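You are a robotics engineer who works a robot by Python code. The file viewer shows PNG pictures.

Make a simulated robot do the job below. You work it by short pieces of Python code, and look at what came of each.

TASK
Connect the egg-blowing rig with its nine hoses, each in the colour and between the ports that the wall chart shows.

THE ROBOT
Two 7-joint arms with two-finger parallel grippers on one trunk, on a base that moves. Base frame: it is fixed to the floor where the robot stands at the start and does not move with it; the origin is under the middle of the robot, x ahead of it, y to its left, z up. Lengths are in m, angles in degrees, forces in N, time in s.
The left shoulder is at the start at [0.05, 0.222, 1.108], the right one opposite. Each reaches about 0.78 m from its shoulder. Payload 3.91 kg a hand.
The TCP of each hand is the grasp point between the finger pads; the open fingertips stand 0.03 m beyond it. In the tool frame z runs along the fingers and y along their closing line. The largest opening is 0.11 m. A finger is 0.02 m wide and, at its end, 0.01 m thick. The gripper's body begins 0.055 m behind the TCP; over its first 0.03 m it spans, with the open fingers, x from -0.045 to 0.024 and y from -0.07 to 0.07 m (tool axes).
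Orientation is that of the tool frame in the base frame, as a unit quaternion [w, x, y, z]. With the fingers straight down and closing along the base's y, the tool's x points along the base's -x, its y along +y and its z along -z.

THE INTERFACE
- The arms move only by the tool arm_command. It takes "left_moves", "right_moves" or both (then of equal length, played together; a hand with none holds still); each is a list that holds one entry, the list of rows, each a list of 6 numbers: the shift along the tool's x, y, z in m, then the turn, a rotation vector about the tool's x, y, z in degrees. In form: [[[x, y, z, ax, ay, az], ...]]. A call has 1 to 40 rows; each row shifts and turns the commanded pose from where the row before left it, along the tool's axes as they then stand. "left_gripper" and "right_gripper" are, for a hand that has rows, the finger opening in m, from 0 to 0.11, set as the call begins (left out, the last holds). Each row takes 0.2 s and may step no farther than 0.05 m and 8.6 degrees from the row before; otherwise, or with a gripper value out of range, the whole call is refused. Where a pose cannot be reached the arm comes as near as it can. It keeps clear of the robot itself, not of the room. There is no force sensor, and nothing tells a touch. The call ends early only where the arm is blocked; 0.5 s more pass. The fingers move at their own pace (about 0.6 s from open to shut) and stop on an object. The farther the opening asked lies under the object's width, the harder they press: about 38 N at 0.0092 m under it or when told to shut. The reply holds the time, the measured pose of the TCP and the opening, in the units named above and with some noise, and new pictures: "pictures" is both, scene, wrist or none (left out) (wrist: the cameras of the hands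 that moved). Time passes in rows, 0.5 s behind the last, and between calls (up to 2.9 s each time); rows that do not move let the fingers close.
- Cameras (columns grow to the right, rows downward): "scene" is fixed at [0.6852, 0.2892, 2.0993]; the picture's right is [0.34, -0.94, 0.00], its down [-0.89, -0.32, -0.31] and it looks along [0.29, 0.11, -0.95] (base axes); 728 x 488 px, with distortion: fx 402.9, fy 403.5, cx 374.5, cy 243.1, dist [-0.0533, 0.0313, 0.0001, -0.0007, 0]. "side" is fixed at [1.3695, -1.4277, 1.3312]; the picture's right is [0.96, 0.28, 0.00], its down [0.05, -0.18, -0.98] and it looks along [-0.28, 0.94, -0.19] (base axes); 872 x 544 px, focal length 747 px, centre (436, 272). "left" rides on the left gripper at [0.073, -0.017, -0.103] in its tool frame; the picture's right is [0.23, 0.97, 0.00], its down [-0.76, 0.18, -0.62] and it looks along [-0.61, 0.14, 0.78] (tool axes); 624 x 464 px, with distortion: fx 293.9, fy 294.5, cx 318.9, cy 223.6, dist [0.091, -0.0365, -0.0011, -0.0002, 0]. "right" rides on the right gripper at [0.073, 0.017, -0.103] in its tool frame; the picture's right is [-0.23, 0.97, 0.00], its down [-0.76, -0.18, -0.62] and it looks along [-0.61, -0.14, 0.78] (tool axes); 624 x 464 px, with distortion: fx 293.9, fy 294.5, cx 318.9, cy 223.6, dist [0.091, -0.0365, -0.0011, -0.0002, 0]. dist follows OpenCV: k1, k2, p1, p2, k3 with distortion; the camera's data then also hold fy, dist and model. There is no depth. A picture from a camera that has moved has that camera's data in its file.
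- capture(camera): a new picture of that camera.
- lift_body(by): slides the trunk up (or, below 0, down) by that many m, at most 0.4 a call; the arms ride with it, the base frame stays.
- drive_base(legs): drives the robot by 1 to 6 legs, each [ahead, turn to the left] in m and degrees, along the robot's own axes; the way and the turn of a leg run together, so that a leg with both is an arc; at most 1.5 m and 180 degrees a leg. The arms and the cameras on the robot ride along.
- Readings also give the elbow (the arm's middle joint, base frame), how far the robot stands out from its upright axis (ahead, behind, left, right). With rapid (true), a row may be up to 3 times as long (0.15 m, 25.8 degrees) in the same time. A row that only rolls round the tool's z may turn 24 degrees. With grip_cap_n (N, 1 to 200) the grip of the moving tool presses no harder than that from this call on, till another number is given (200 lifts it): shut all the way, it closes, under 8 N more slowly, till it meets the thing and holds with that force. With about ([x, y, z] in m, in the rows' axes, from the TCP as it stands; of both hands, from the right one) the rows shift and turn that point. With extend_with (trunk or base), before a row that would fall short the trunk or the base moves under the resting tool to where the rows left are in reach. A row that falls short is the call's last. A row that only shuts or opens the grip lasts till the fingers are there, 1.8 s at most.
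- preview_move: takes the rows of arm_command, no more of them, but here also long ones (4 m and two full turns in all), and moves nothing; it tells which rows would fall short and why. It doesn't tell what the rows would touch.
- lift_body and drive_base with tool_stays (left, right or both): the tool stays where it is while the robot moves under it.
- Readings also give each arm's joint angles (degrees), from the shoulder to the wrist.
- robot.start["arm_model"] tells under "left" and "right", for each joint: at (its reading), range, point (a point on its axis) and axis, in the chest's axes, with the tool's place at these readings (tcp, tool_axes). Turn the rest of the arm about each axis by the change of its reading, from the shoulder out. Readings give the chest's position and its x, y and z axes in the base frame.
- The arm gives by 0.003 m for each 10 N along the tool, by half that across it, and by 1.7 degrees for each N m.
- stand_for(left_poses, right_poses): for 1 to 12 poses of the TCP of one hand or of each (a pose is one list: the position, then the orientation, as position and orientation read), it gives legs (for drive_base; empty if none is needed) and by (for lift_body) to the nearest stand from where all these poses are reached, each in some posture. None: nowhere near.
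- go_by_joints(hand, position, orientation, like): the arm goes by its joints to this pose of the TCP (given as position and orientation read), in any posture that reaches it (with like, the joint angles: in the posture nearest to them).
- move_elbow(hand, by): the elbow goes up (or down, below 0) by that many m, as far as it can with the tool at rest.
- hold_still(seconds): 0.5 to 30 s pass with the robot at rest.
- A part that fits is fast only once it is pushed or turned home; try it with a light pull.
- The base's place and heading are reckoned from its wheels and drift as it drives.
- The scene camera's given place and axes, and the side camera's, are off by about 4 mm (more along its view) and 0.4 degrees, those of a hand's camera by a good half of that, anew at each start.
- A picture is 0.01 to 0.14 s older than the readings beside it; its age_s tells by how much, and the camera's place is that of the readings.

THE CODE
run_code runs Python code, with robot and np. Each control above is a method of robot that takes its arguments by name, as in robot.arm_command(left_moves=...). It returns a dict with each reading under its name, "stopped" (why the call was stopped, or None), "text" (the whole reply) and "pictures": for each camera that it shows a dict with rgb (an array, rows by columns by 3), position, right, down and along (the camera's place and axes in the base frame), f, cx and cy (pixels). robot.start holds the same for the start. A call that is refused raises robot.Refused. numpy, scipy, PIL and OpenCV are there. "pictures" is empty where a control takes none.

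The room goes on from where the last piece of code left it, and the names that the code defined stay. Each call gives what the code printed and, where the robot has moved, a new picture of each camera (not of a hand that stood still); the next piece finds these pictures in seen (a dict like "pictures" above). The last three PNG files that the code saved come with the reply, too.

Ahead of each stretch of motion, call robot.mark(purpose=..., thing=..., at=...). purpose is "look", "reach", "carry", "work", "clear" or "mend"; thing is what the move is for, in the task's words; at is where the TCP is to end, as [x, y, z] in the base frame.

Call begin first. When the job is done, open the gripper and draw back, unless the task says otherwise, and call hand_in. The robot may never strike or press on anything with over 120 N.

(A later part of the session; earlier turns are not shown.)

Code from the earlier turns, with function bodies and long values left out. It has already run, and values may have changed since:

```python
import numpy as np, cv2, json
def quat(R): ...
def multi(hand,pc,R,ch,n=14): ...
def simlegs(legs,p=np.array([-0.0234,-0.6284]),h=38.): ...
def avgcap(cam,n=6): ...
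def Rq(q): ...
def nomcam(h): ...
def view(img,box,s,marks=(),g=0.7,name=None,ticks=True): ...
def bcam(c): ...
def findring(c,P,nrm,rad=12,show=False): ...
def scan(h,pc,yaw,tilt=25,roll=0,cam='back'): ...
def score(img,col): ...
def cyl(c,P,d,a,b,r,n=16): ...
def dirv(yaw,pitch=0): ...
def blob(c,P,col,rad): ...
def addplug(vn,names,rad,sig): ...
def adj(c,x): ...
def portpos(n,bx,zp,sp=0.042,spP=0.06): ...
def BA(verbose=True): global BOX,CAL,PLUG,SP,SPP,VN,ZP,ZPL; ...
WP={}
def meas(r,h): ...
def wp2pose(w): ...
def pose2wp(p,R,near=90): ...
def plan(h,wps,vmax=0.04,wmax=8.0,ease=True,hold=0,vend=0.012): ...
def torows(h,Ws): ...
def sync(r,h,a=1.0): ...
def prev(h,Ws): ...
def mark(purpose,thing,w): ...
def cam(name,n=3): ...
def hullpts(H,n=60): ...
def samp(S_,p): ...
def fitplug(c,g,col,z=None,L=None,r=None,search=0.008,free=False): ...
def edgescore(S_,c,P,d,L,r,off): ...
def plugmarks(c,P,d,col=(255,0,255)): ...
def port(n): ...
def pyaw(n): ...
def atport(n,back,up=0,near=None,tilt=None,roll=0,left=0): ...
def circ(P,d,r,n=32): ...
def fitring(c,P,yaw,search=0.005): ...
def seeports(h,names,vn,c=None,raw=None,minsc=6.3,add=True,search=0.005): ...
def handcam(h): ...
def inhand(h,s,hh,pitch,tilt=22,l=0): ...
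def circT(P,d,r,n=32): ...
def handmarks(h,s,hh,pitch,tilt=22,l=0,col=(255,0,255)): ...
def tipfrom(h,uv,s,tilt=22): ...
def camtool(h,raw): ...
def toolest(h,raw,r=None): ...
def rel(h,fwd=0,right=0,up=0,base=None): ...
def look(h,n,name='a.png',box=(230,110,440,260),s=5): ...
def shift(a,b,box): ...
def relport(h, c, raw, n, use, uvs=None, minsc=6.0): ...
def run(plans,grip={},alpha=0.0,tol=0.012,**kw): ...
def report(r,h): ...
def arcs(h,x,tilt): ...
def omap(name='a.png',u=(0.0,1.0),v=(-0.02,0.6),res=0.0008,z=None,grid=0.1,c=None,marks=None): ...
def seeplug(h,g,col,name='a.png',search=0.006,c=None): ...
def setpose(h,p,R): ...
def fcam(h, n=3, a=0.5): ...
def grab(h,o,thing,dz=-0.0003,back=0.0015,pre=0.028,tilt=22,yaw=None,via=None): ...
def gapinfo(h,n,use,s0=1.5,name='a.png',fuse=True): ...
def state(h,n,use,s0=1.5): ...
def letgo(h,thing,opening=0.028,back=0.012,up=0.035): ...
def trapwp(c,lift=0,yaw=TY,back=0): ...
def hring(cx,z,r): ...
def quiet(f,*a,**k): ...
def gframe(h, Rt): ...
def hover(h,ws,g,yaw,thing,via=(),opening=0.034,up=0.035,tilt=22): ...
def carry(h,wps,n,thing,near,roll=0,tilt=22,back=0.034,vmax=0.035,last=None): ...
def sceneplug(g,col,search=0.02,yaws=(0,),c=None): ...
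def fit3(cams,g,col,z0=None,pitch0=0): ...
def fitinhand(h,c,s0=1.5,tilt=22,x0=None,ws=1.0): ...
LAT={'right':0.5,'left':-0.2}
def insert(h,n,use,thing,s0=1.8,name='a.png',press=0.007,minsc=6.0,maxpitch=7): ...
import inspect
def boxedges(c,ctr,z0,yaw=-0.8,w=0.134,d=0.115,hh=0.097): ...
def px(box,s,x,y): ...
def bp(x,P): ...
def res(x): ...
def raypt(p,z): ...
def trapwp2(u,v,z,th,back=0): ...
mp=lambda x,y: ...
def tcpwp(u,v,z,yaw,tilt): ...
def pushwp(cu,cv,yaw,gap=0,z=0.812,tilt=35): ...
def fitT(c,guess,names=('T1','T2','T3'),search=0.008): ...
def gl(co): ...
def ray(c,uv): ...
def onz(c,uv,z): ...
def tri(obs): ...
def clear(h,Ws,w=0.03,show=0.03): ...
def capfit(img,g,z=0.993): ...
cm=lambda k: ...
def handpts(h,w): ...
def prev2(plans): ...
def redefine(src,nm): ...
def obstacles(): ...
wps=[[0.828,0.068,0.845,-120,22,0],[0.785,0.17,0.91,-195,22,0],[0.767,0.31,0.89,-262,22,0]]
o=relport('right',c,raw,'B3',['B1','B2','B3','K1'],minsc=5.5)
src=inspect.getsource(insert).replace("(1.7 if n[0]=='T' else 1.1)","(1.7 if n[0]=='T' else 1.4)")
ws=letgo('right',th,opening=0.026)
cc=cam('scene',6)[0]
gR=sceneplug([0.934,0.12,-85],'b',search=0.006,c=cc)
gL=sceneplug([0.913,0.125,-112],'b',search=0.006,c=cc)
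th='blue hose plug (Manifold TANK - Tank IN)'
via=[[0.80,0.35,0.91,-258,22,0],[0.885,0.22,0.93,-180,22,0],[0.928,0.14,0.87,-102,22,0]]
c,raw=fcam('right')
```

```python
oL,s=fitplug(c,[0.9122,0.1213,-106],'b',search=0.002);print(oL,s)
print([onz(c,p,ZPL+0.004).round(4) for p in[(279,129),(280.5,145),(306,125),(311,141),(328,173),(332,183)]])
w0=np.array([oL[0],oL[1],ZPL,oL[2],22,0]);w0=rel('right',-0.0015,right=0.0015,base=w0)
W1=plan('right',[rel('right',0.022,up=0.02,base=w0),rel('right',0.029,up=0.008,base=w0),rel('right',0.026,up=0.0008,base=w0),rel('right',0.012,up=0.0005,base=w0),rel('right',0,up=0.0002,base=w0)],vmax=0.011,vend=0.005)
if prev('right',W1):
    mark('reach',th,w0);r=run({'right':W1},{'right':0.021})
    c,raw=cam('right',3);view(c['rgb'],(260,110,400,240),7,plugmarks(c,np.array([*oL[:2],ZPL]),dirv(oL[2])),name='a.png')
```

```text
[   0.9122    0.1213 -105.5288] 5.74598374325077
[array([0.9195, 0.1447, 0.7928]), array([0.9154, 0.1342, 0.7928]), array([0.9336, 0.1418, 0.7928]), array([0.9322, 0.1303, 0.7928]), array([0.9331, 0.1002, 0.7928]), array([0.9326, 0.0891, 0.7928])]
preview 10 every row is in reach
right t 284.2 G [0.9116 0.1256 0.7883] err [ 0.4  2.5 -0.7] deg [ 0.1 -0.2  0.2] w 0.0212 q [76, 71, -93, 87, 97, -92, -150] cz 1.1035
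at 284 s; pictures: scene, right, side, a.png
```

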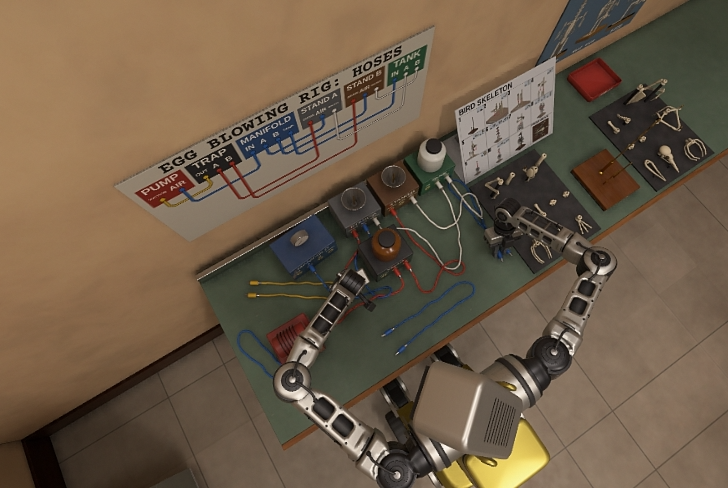

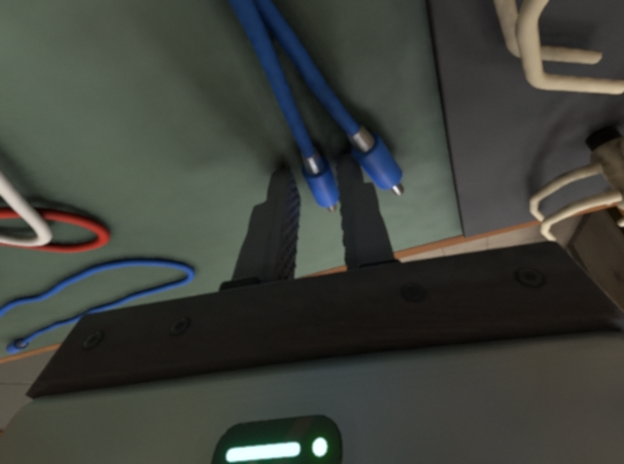

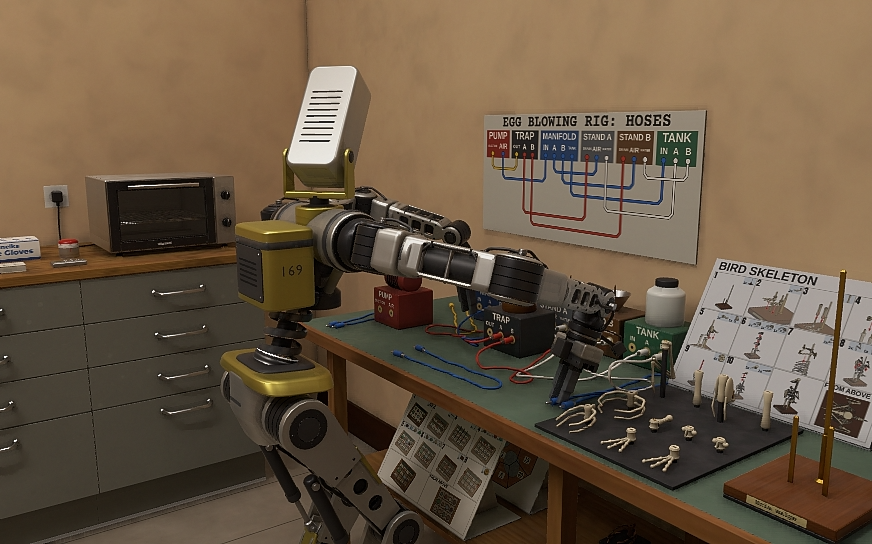

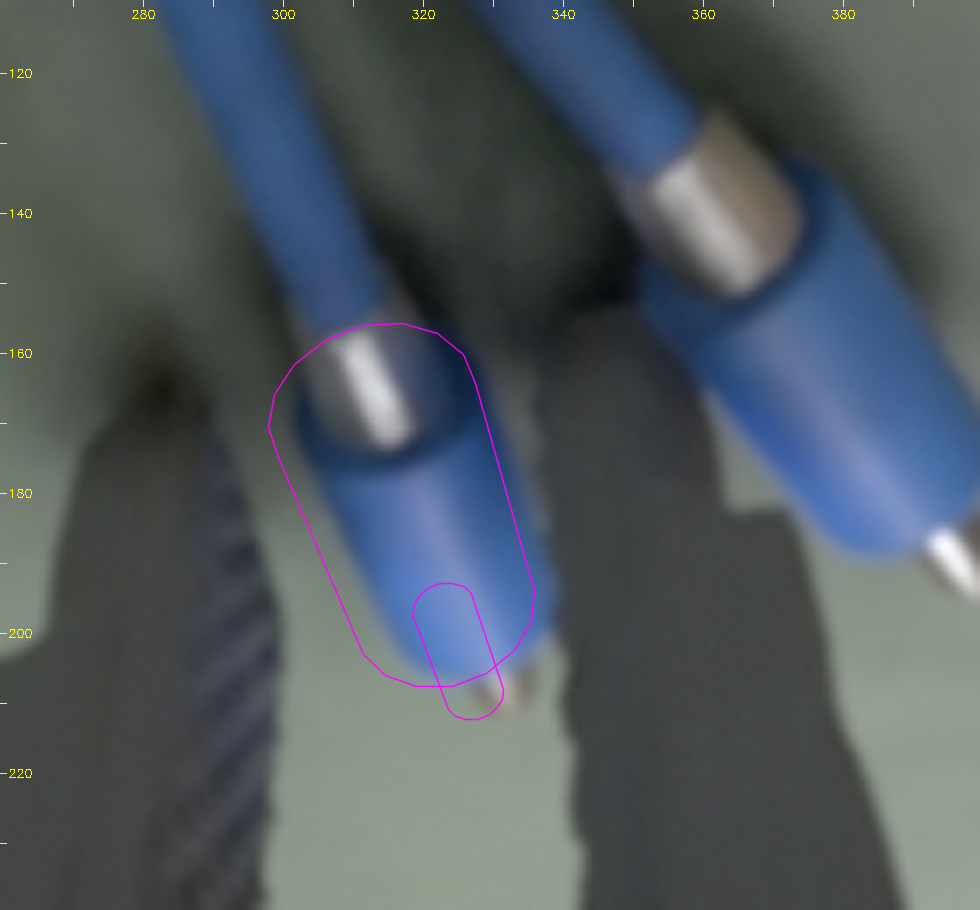

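```python
r=run({'right':[WP['right']]},{'right':0.0});assert 0.0105<r['right_gripper_width']<0.0145
wps=[[0.902,0.118,0.835,-112,22,0],[0.85,0.17,0.895,-190,22,0],[0.835,0.31,0.885,-260,22,0]]
clear('right',plan('right',wps+[atport('K1',0.059,0.02,-270),atport('K1',0.034,0.0015,-270)]),0.012)
r=carry('right',wps,'K1',th,-270)
c,raw=cam('right',3);o=relport('right',c,raw,'K1',['B2','B3','K1','K2','K3'],minsc=5.5);x,mk=fitinhand('right',c,1.8)
view(c['rgb'],(285,135,350,240),5,mk,g=0.5,name='a.png')
```

```text
right t 284.9 G [0.9117 0.1255 0.7883] err [ 0.4  2.4 -0.7] deg [-0.  -0.3  0.3] w 0.0124 q [76, 71, -93, 87, 97, -92, -150] cz 1.1035 
clear: {('K', 'finger'): (23, 25, [-0.01, 0.006, 0.03])} of 26
preview 28 every row is in reach
right t 290.8 G [0.8342 0.4169 0.8228] err [-0.2  0.4 -0.2] deg [ 0.1 -0.2  0.1] w 0.0124 q [80, 41, -89, 59, 79, -60, 20] cz 1.106 
used ['B2', 'B3', 'K1', 'K2', 'K3'] pose fix [ 0.63 -1.8  -0.74 -0.07  0.17] sd [0.17 0.24 0.17] port in grip frame fwd,right,up [34.7 -0.6 -1.7]
in hand s,h,pitch,l [ 2.14 -0.08  2.46  0.1 ] score 2.05
at 291 s; pictures: scene, right, side, a.png
```

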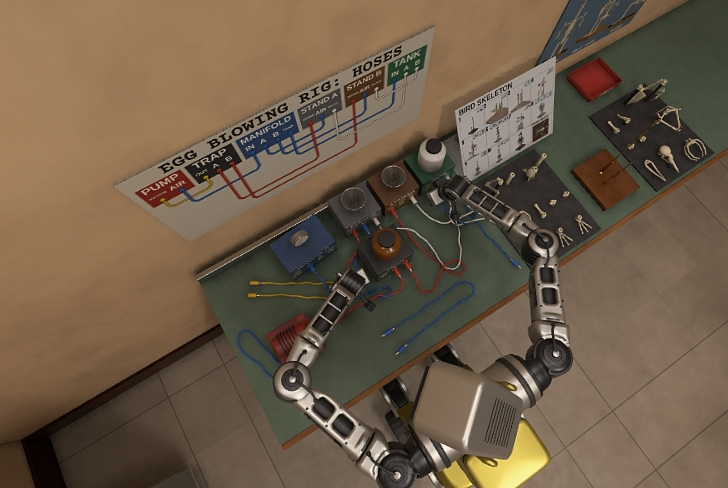

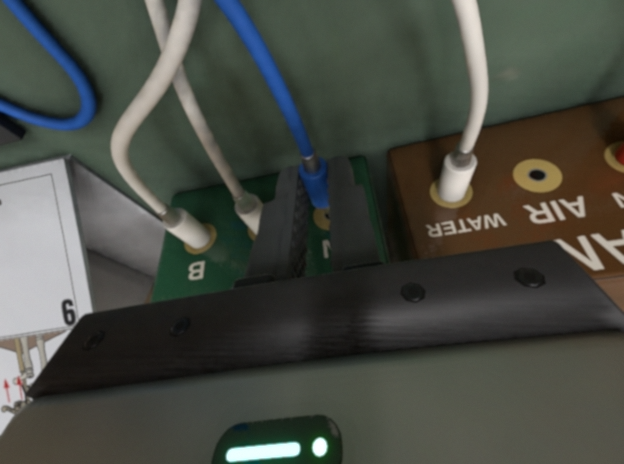

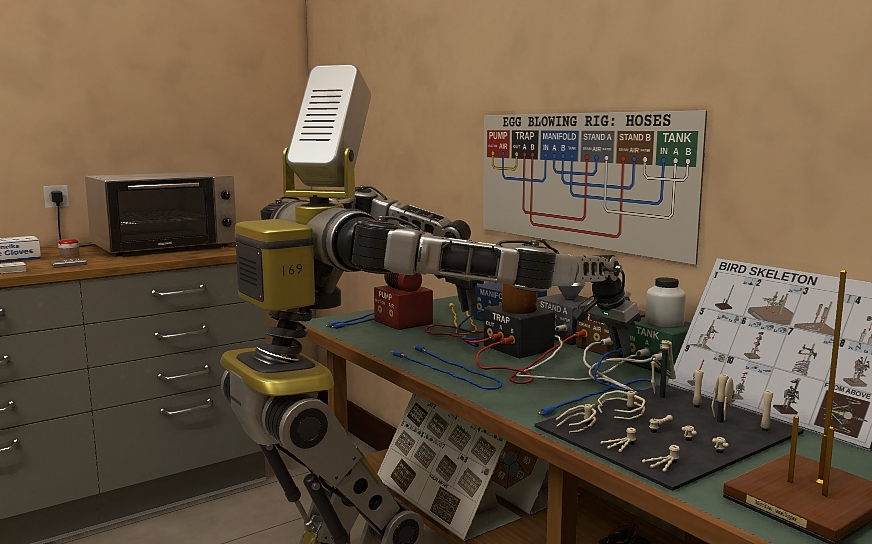

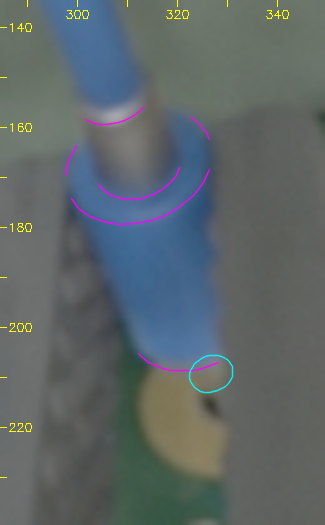

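```python
ok=insert('right','K1',['B2','B3','K1','K2','K3'],th,minsc=5.5)
cs=cam('side',6)[0];view(cs['rgb'],(520,290,690,430),7,g=0.6,name='b.png')
cc=omap('c.png',(0.55,1.1),(-0.02,0.5),0.0006,grid=0.05)
```

```text
hand [ 2.1 -0.   2.6  0.1] port [34.6 -0.7 -1.5] gap 6.0 right -0.9 up -0.1
hand [ 2.  -0.2 -0.3  0.1] port [30.3  0.3 -2.5] gap 1.8 right 0.1 up -0.9
   port [23.9  0.8 -3.4] shoulder gap 9.8 give 0.5
   port [17.5  0.8 -2.8] shoulder gap 3.5 give 7.6
   port [17.2  0.9 -2.5] shoulder gap 3.2 give 9.6
   port [17.1  0.8 -1.9] shoulder gap 3.0 give -1.6
SEATED
at 295 s; pictures: scene, right, side, a.png, b.png, c.png
```

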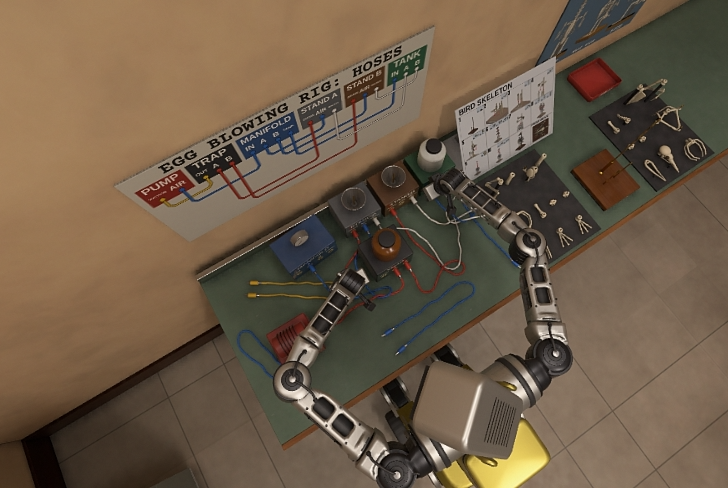

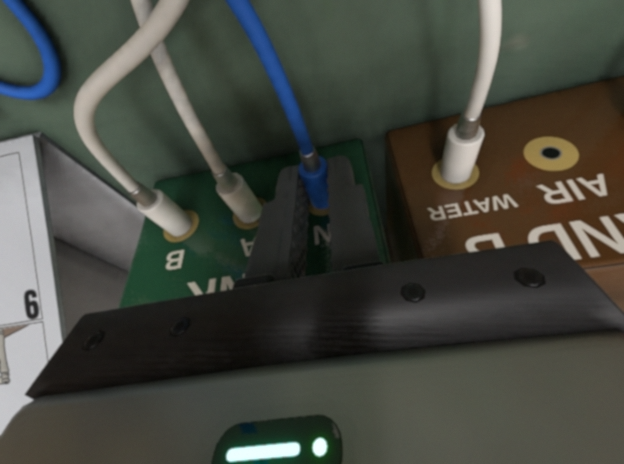

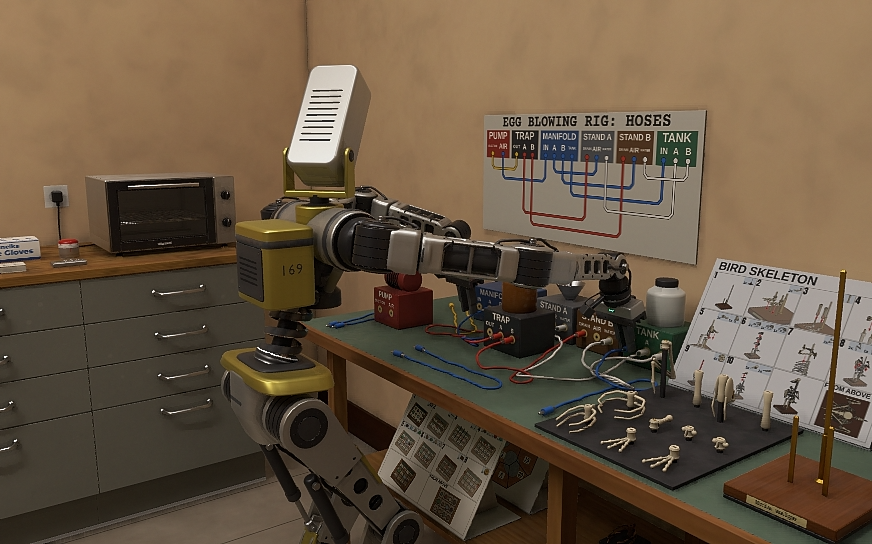

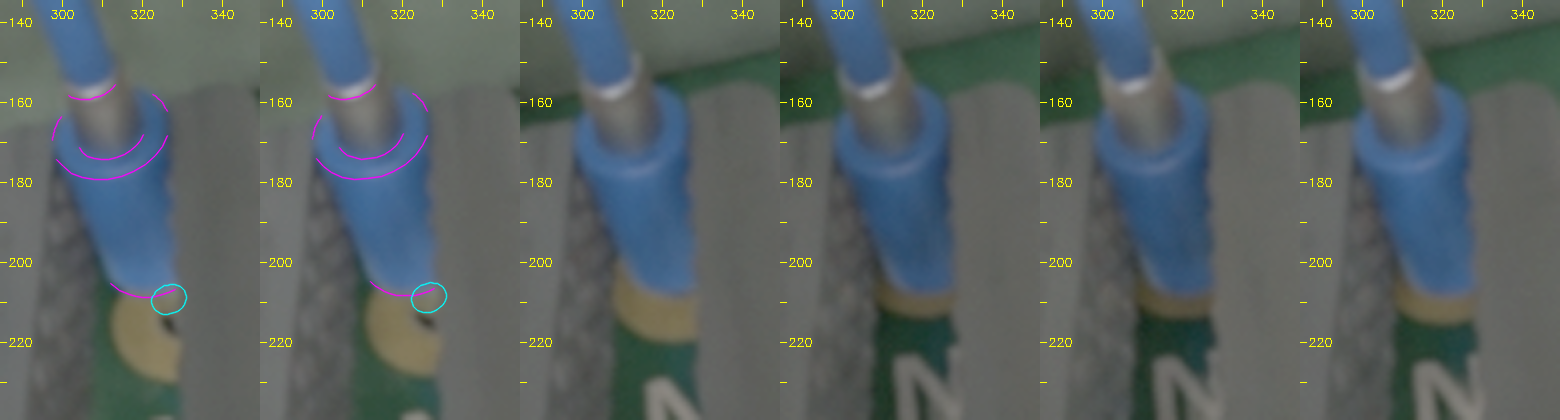

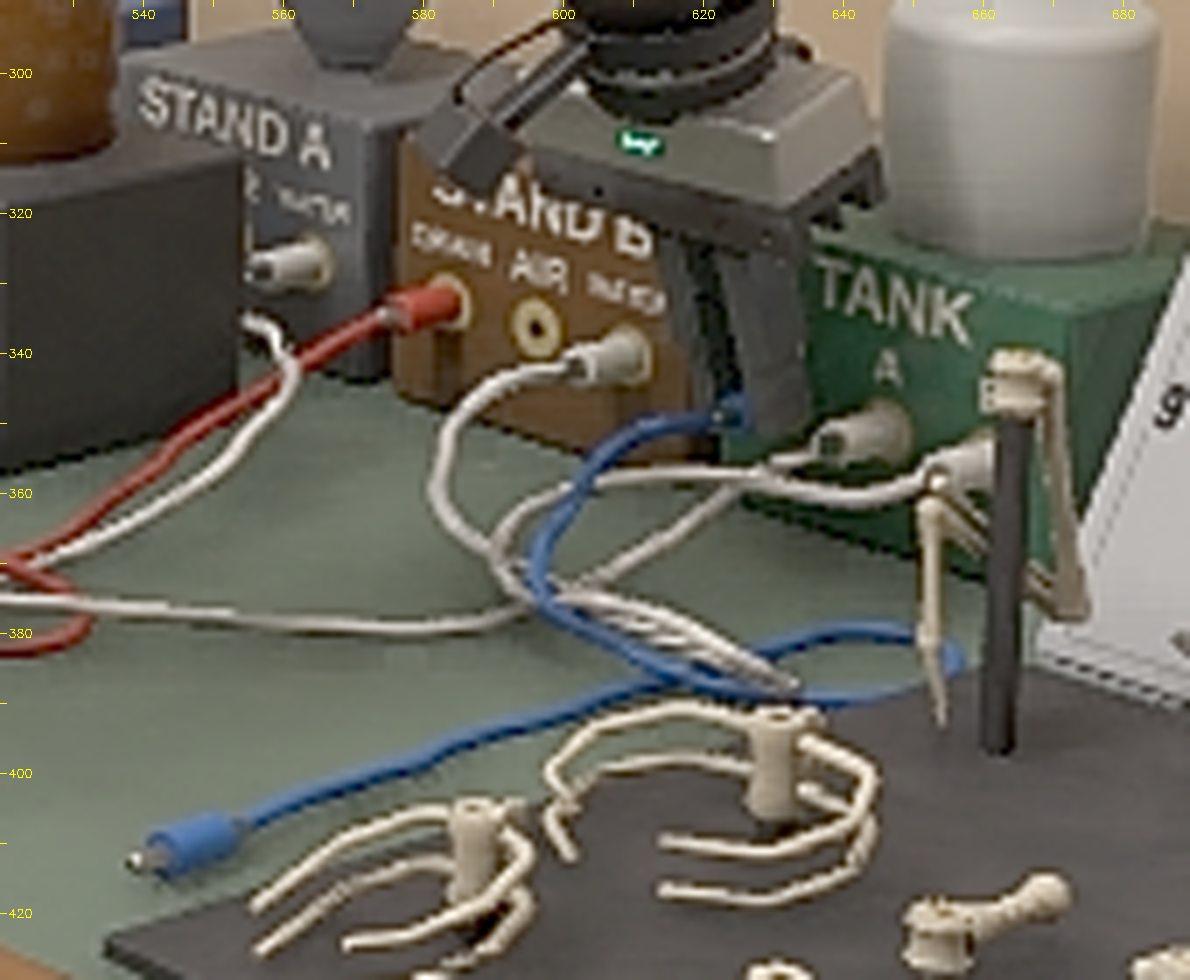

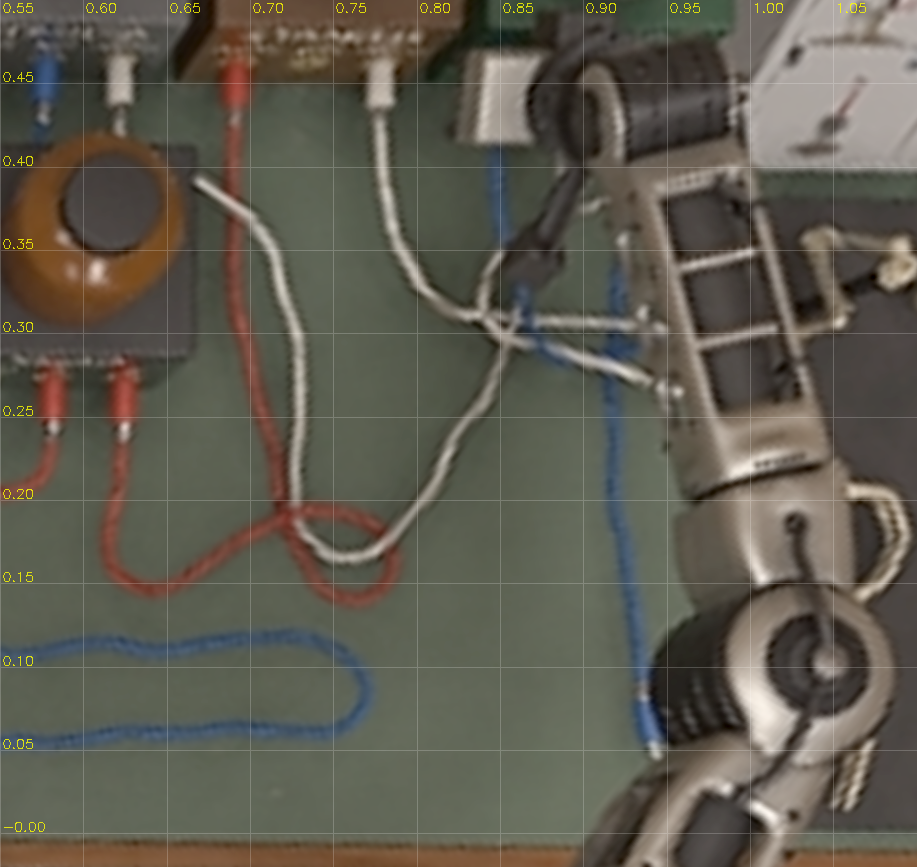

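```python
cc=omap('c.png',(0.0,0.7),(-0.02,0.55),0.0006,grid=0.05)
cl,raw=cam('left',4);view(cl['rgb'],(200,0,624,320),3,g=0.7,name='a.png')
print([onz(cl,p,0.785).round(4) for p in[(335,170),(320,150),(318,130),(325,105),(345,90),(375,92),(400,120),(420,145)]])
cs=cam('side',6)[0];view(cs['rgb'],(410,280,520,370),10,g=0.6,name='b.png')
```

```text
[array([0.3936, 0.3445, 0.785 ]), array([0.4083, 0.3291, 0.785 ]), array([0.4126, 0.3137, 0.785 ]), array([0.4115, 0.2956, 0.785 ]), array([0.4017, 0.2841, 0.785 ]), array([0.3839, 0.2817, 0.785 ]), array([0.3624, 0.2956, 0.785 ]), array([0.3418, 0.3104, 0.785 ])]
at 295 s; pictures: c.png, a.png, b.png
```

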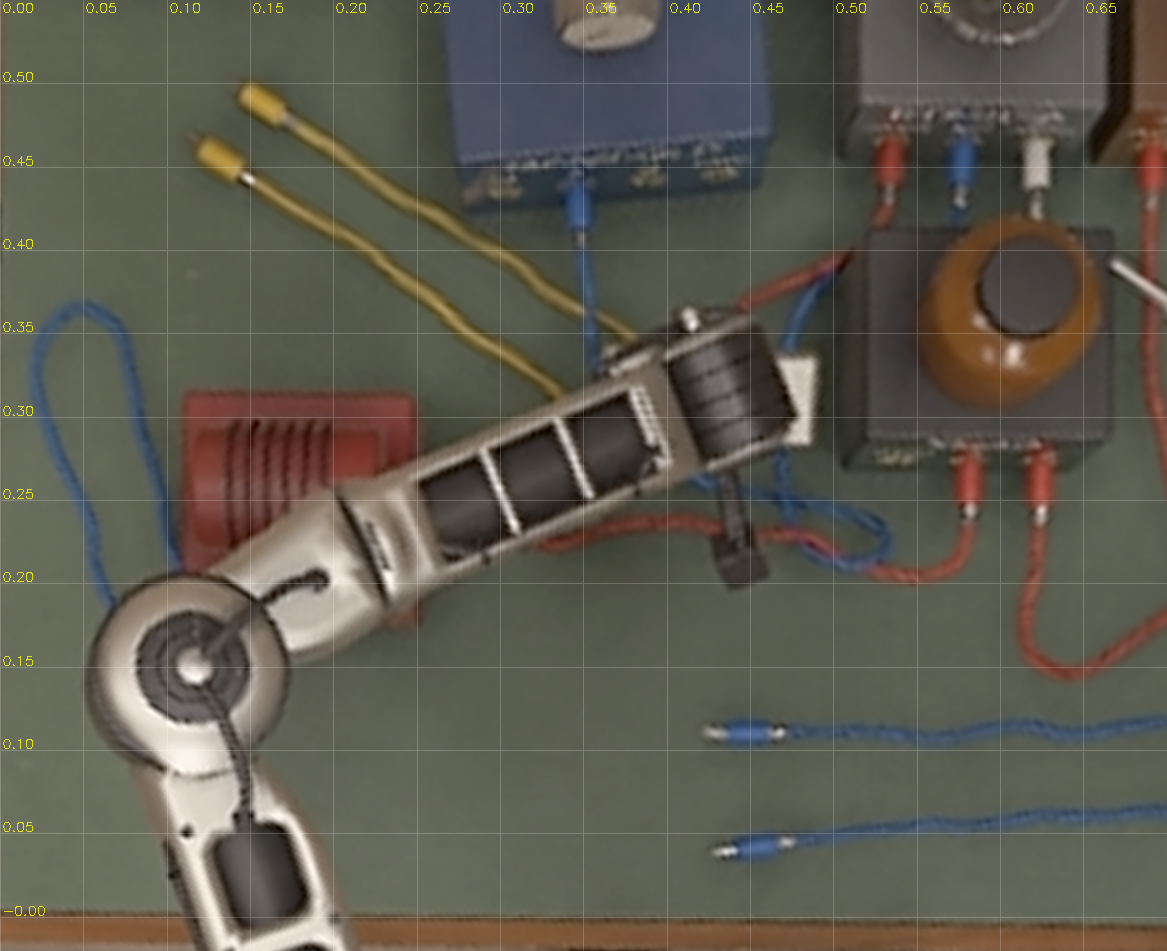

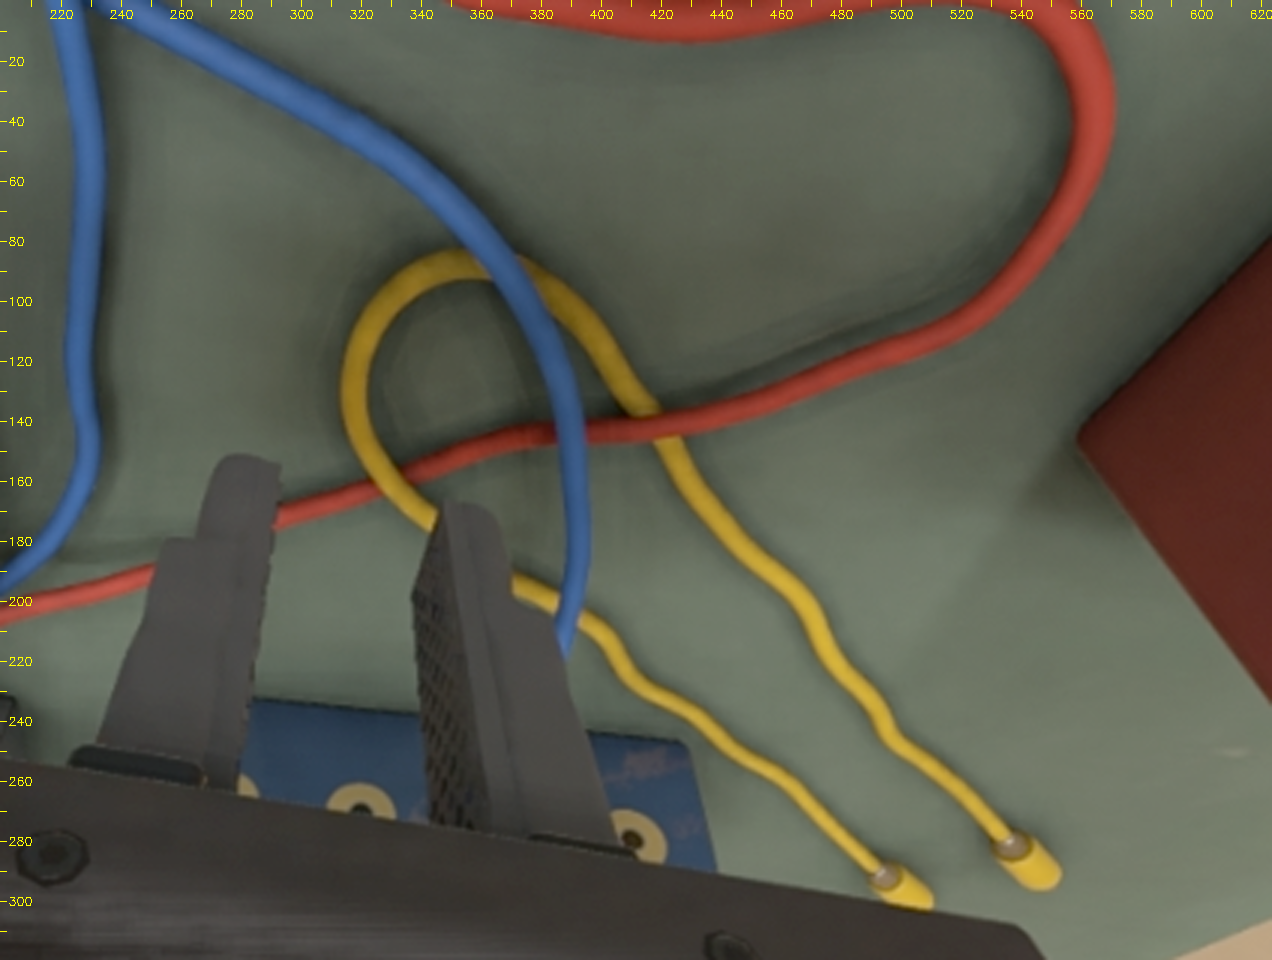

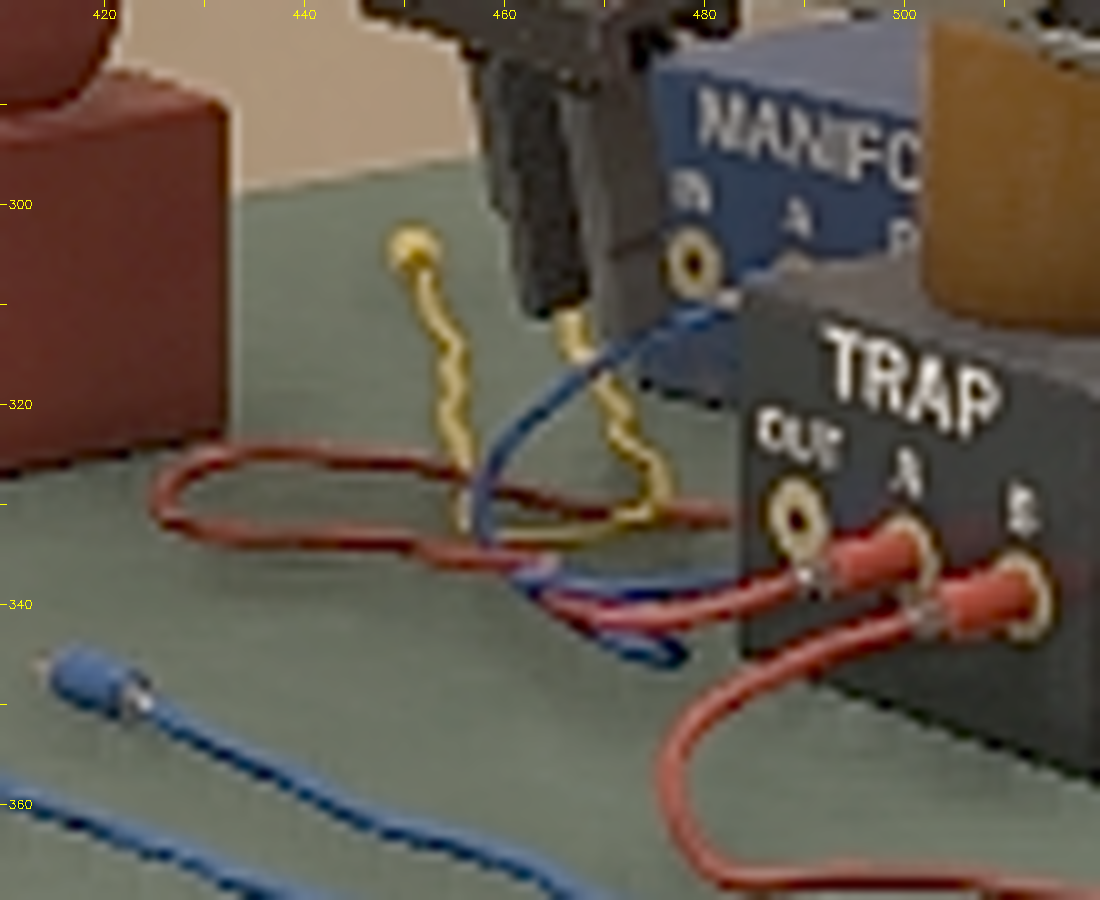

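```python
thY='yellow hose (draw it out from under the red and blue hoses)'
wp_=[0.4122,0.3055,0.7878,86,12,0]
mark('reach',thY,wp_)
r=run({'left':plan('left',[[0.4125,0.3035,0.81,86,12,0],wp_],vend=0.006)},{'left':0.022})
r=run({'left':[WP['left']]},{'left':0.002})
Ws=plan('left',[[0.425,0.295,0.812,86,12,0],[0.47,0.245,0.86,84,12,0],[0.53,0.175,0.91,80,12,0]],vmax=0.03,vend=0.008)
clear('left',Ws,0.006)
if 0.003<r['left_gripper_width']<0.008 and prev('left',Ws):
    mark('work',thY,[0.58,0.12,1.0,70,12,0]);r=run({'left':Ws})
    cc=omap('c.png',(0.0,0.7),(-0.02,0.55),0.0006,grid=0.05)
    cs=cam('side',4)[0];view(cs['rgb'],(400,260,530,370),8,g=0.6,name='b.png')
```

```text
left t 296.6 G [0.413  0.3042 0.7884] err [ 0.8 -1.2  0.6] deg [-0.1 -0.   0.1] w 0.0216 q [88, 22, -108, 84, 79, -66, 63] cz 1.1064 
left t 297.1 G [0.4131 0.3042 0.7884] err [ 0.9 -1.3  0.6] deg [-0.1 -0.   0.1] w 0.0047 q [88, 22, -108, 84, 79, -66, 63] cz 1.1064 
clear: {('T', 'finger'): (28, 4, [-0.01, -0.013, 0.03]), ('T', 'body'): (19, 1, [-0.002, -0.07, -0.055])} of 10
preview 10 every row is in reach
left t 299.6 G [0.5293 0.1741 0.9096] err [-0.6 -0.9 -0.4] deg [-0.1  0.1  0.1] w 0.0043 q [102, 10, -98, 104, 88, -80, 85] cz 1.1021
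at 300 s; pictures: scene, left, side, c.png, b.png
```

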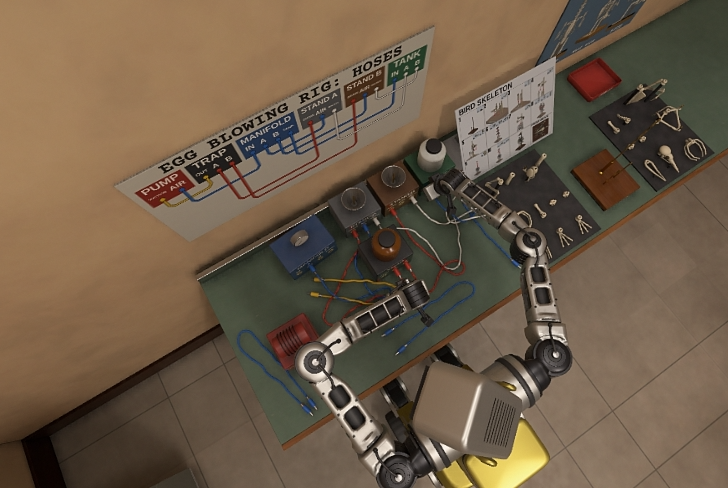

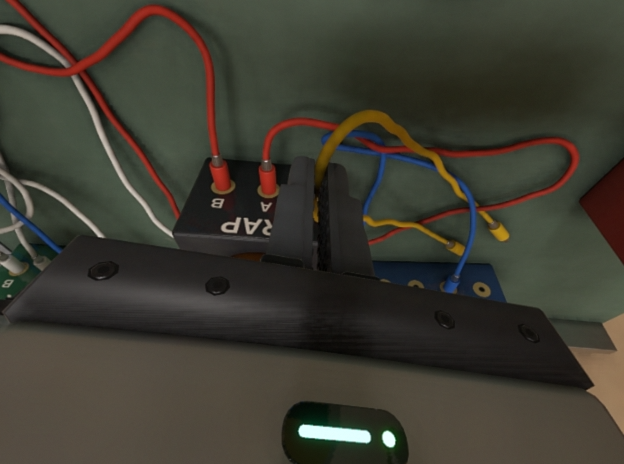

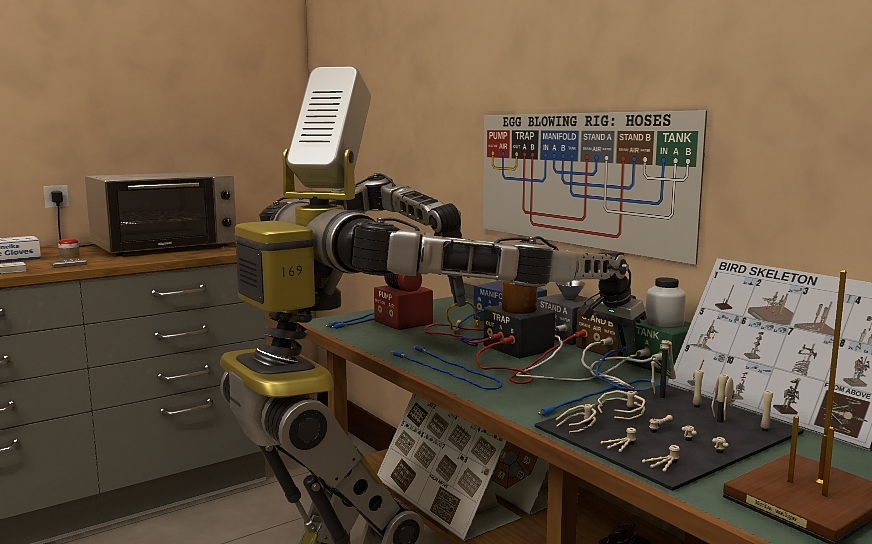

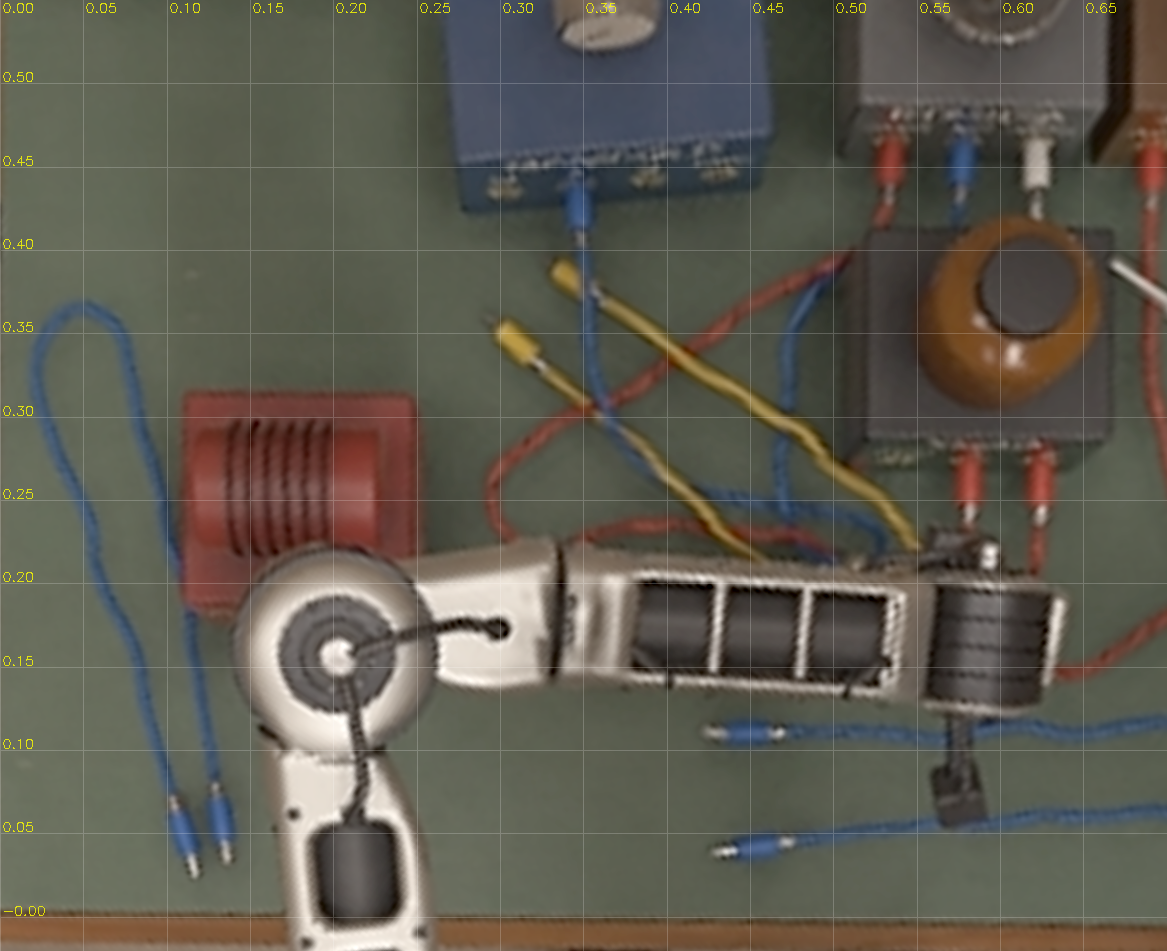

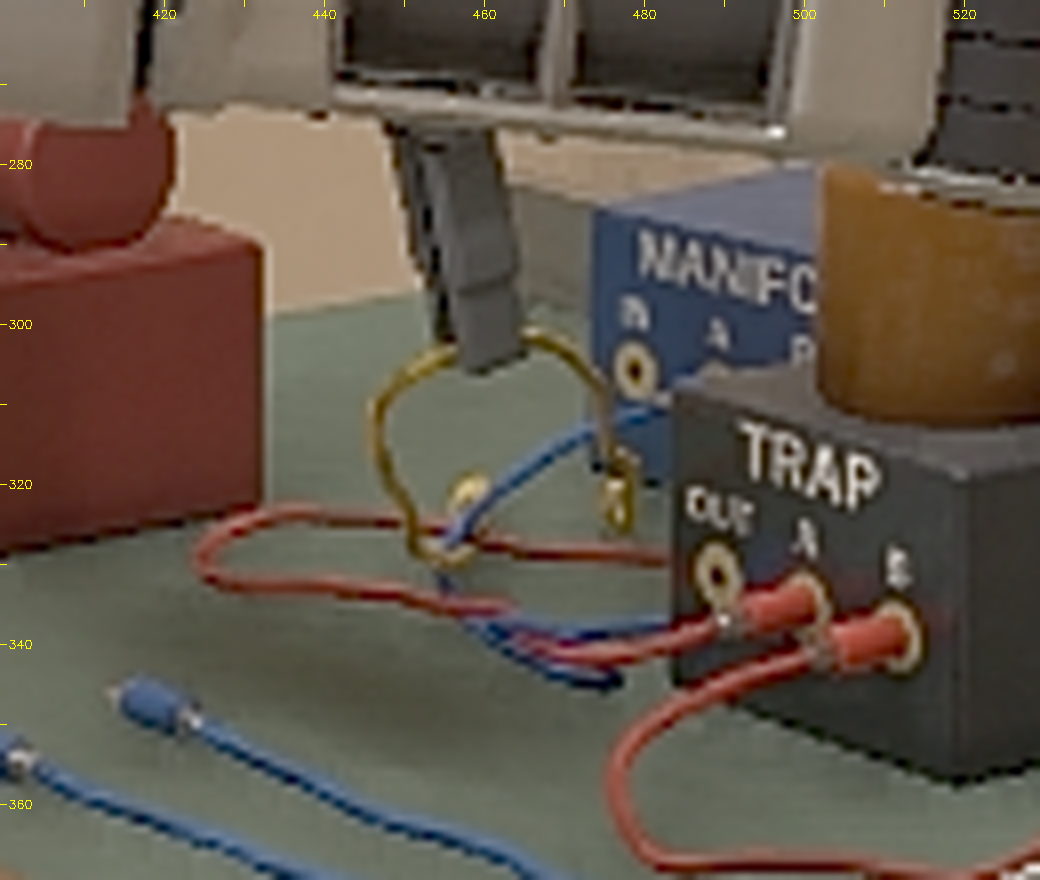

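```python
Ws=plan('left',[[0.575,0.145,0.94,72,12,0],[0.61,0.125,0.99,60,12,0]],vmax=0.022,vend=0.008)
clear('left',Ws,0.006)
if prev('left',Ws):
    r=run({'left':Ws})
    cc=omap('c.png',(0.0,0.7),(-0.02,0.55),0.0006,grid=0.05)
    cs=cam('side',4)[0];view(cs['rgb'],(400,260,530,370),8,g=0.6,name='b.png')
```

```text
clear: {} of 7
preview 7 every row is in reach
left t 301.5 G [0.6085 0.1226 0.9914] err [-1.5 -2.4  1.4] deg [ 0. -0.  0.] w 0.0043 q [108, -2, -88, 97, 97, -86, 70] cz 1.1036
at 302 s; pictures: scene, left, side, c.png, b.png
```

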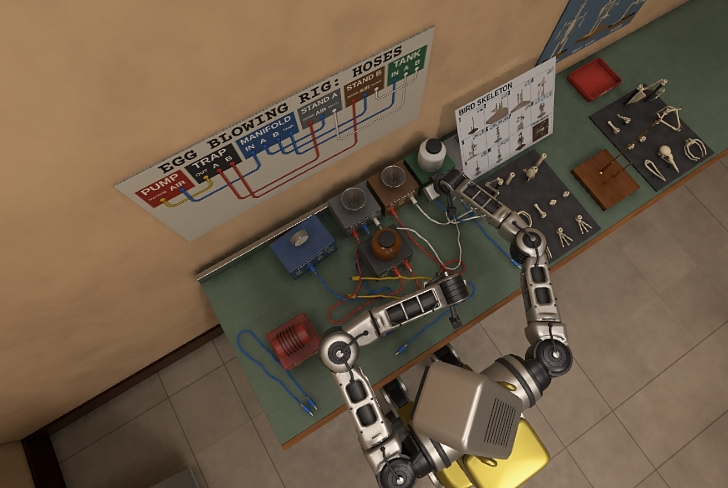

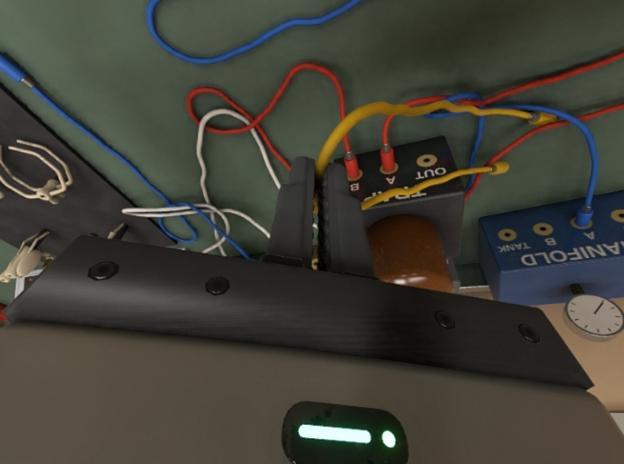

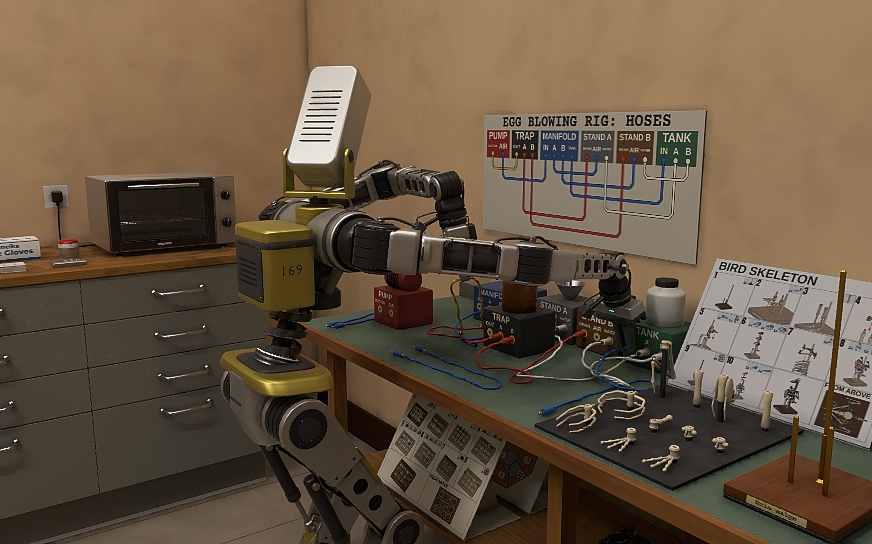

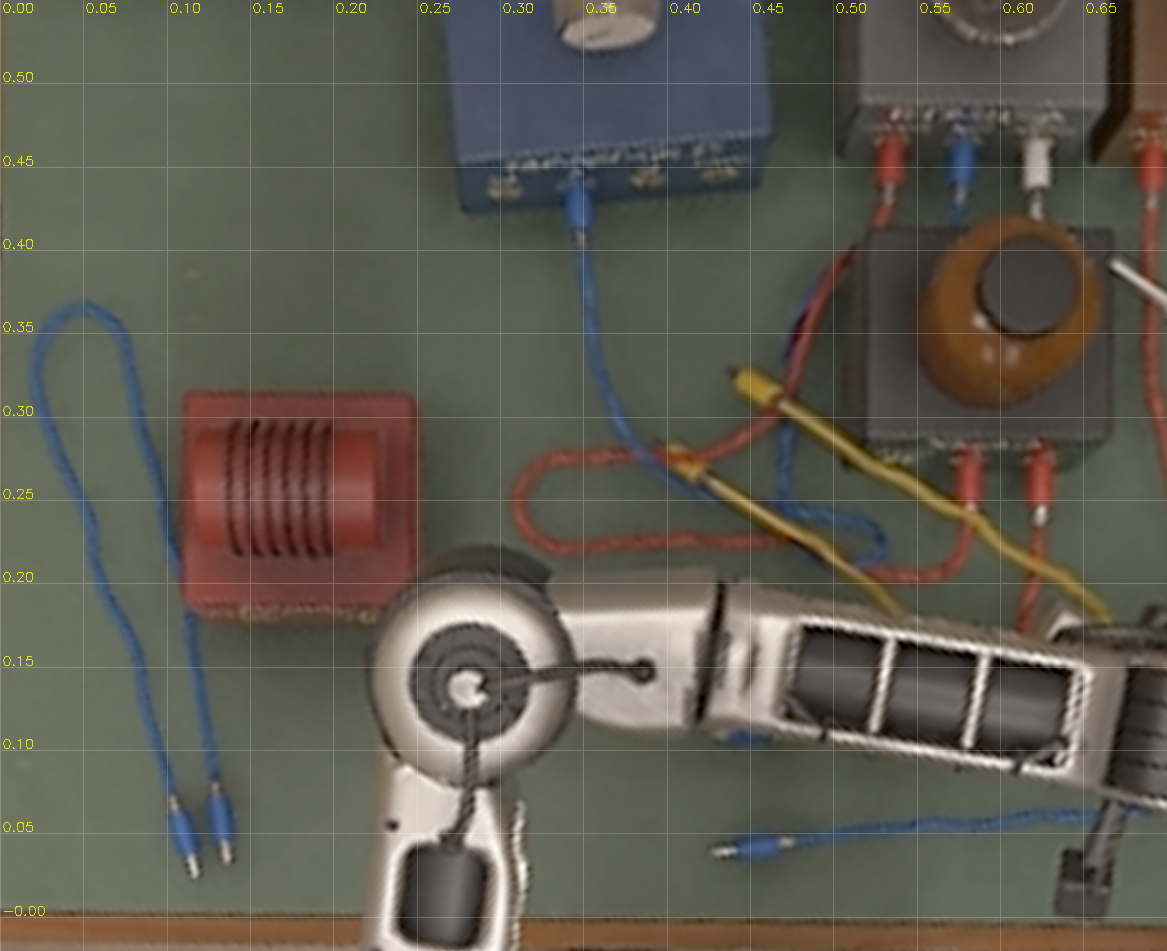

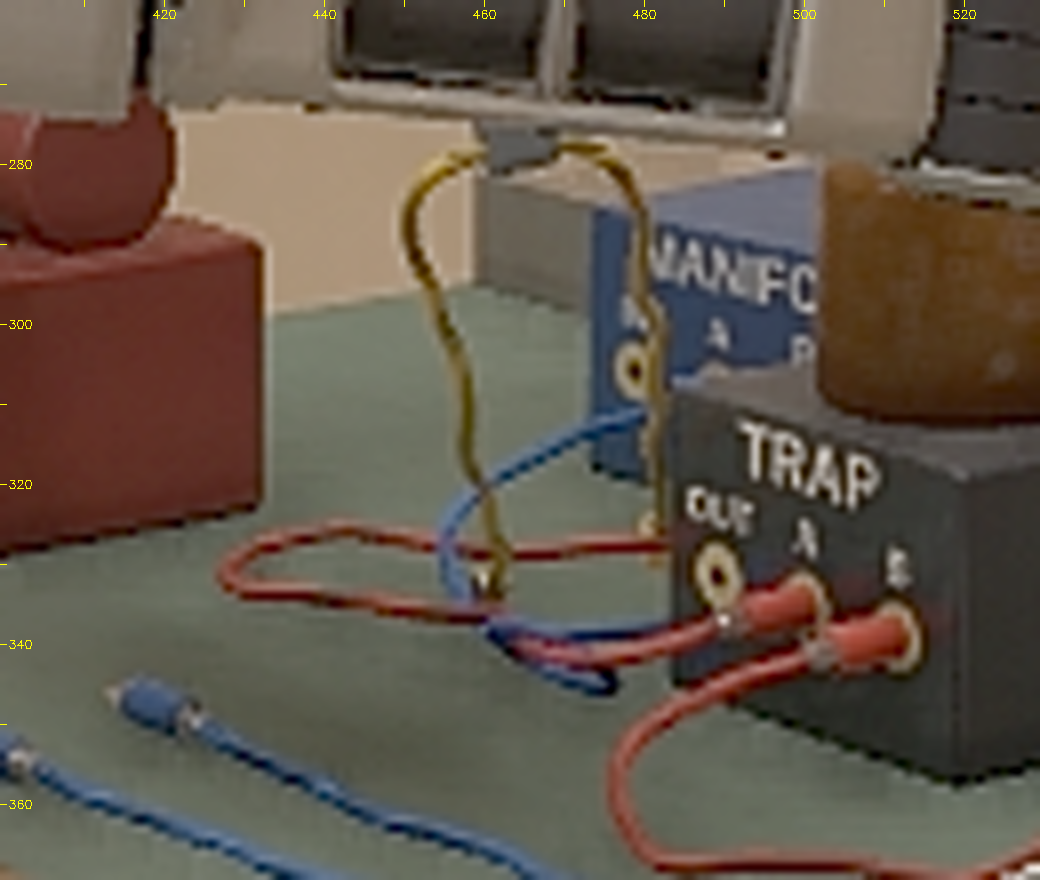

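```python
Ws=plan('left',[[0.615,0.105,1.06,45,12,0],[0.56,0.10,1.15,15,12,0],[0.43,0.11,1.165,-30,12,0],[0.32,0.115,1.155,-58,12,0]],vmax=0.026,vend=0.008)
clear('left',Ws,0.006)
tail=[np.array(w) for w in([0.25,0.11,1.08,-60,12,0],[0.17,0.10,0.98,-60,12,0],[0.1,0.10,0.88,-60,12,0],[0.05,0.10,0.80,-60,12,0])]
if prev('left',Ws+tail):
    mark('carry','yellow hose (lay it free in front of the pump)',tail[-1]);r=run({'left':Ws})
    cc=omap('c.png',(0.0,0.7),(-0.02,0.55),0.0006,grid=0.05)
    cs=cam('side',4)[0];view(cs['rgb'],(330,180,530,380),5,g=0.6,name='b.png')
```

```text
clear: {} of 19
preview 23 every row is in reach
left t 307.0 G [0.3206 0.113  1.1538] err [ 0.4 -2.1 -1.2] deg [ 0.1 -0.4  0.1] w 0.0043 q [125, 45, -83, 98, 134, -113, -79] cz 1.1031
at 309 s; pictures: scene, left, side, c.png, b.png
```

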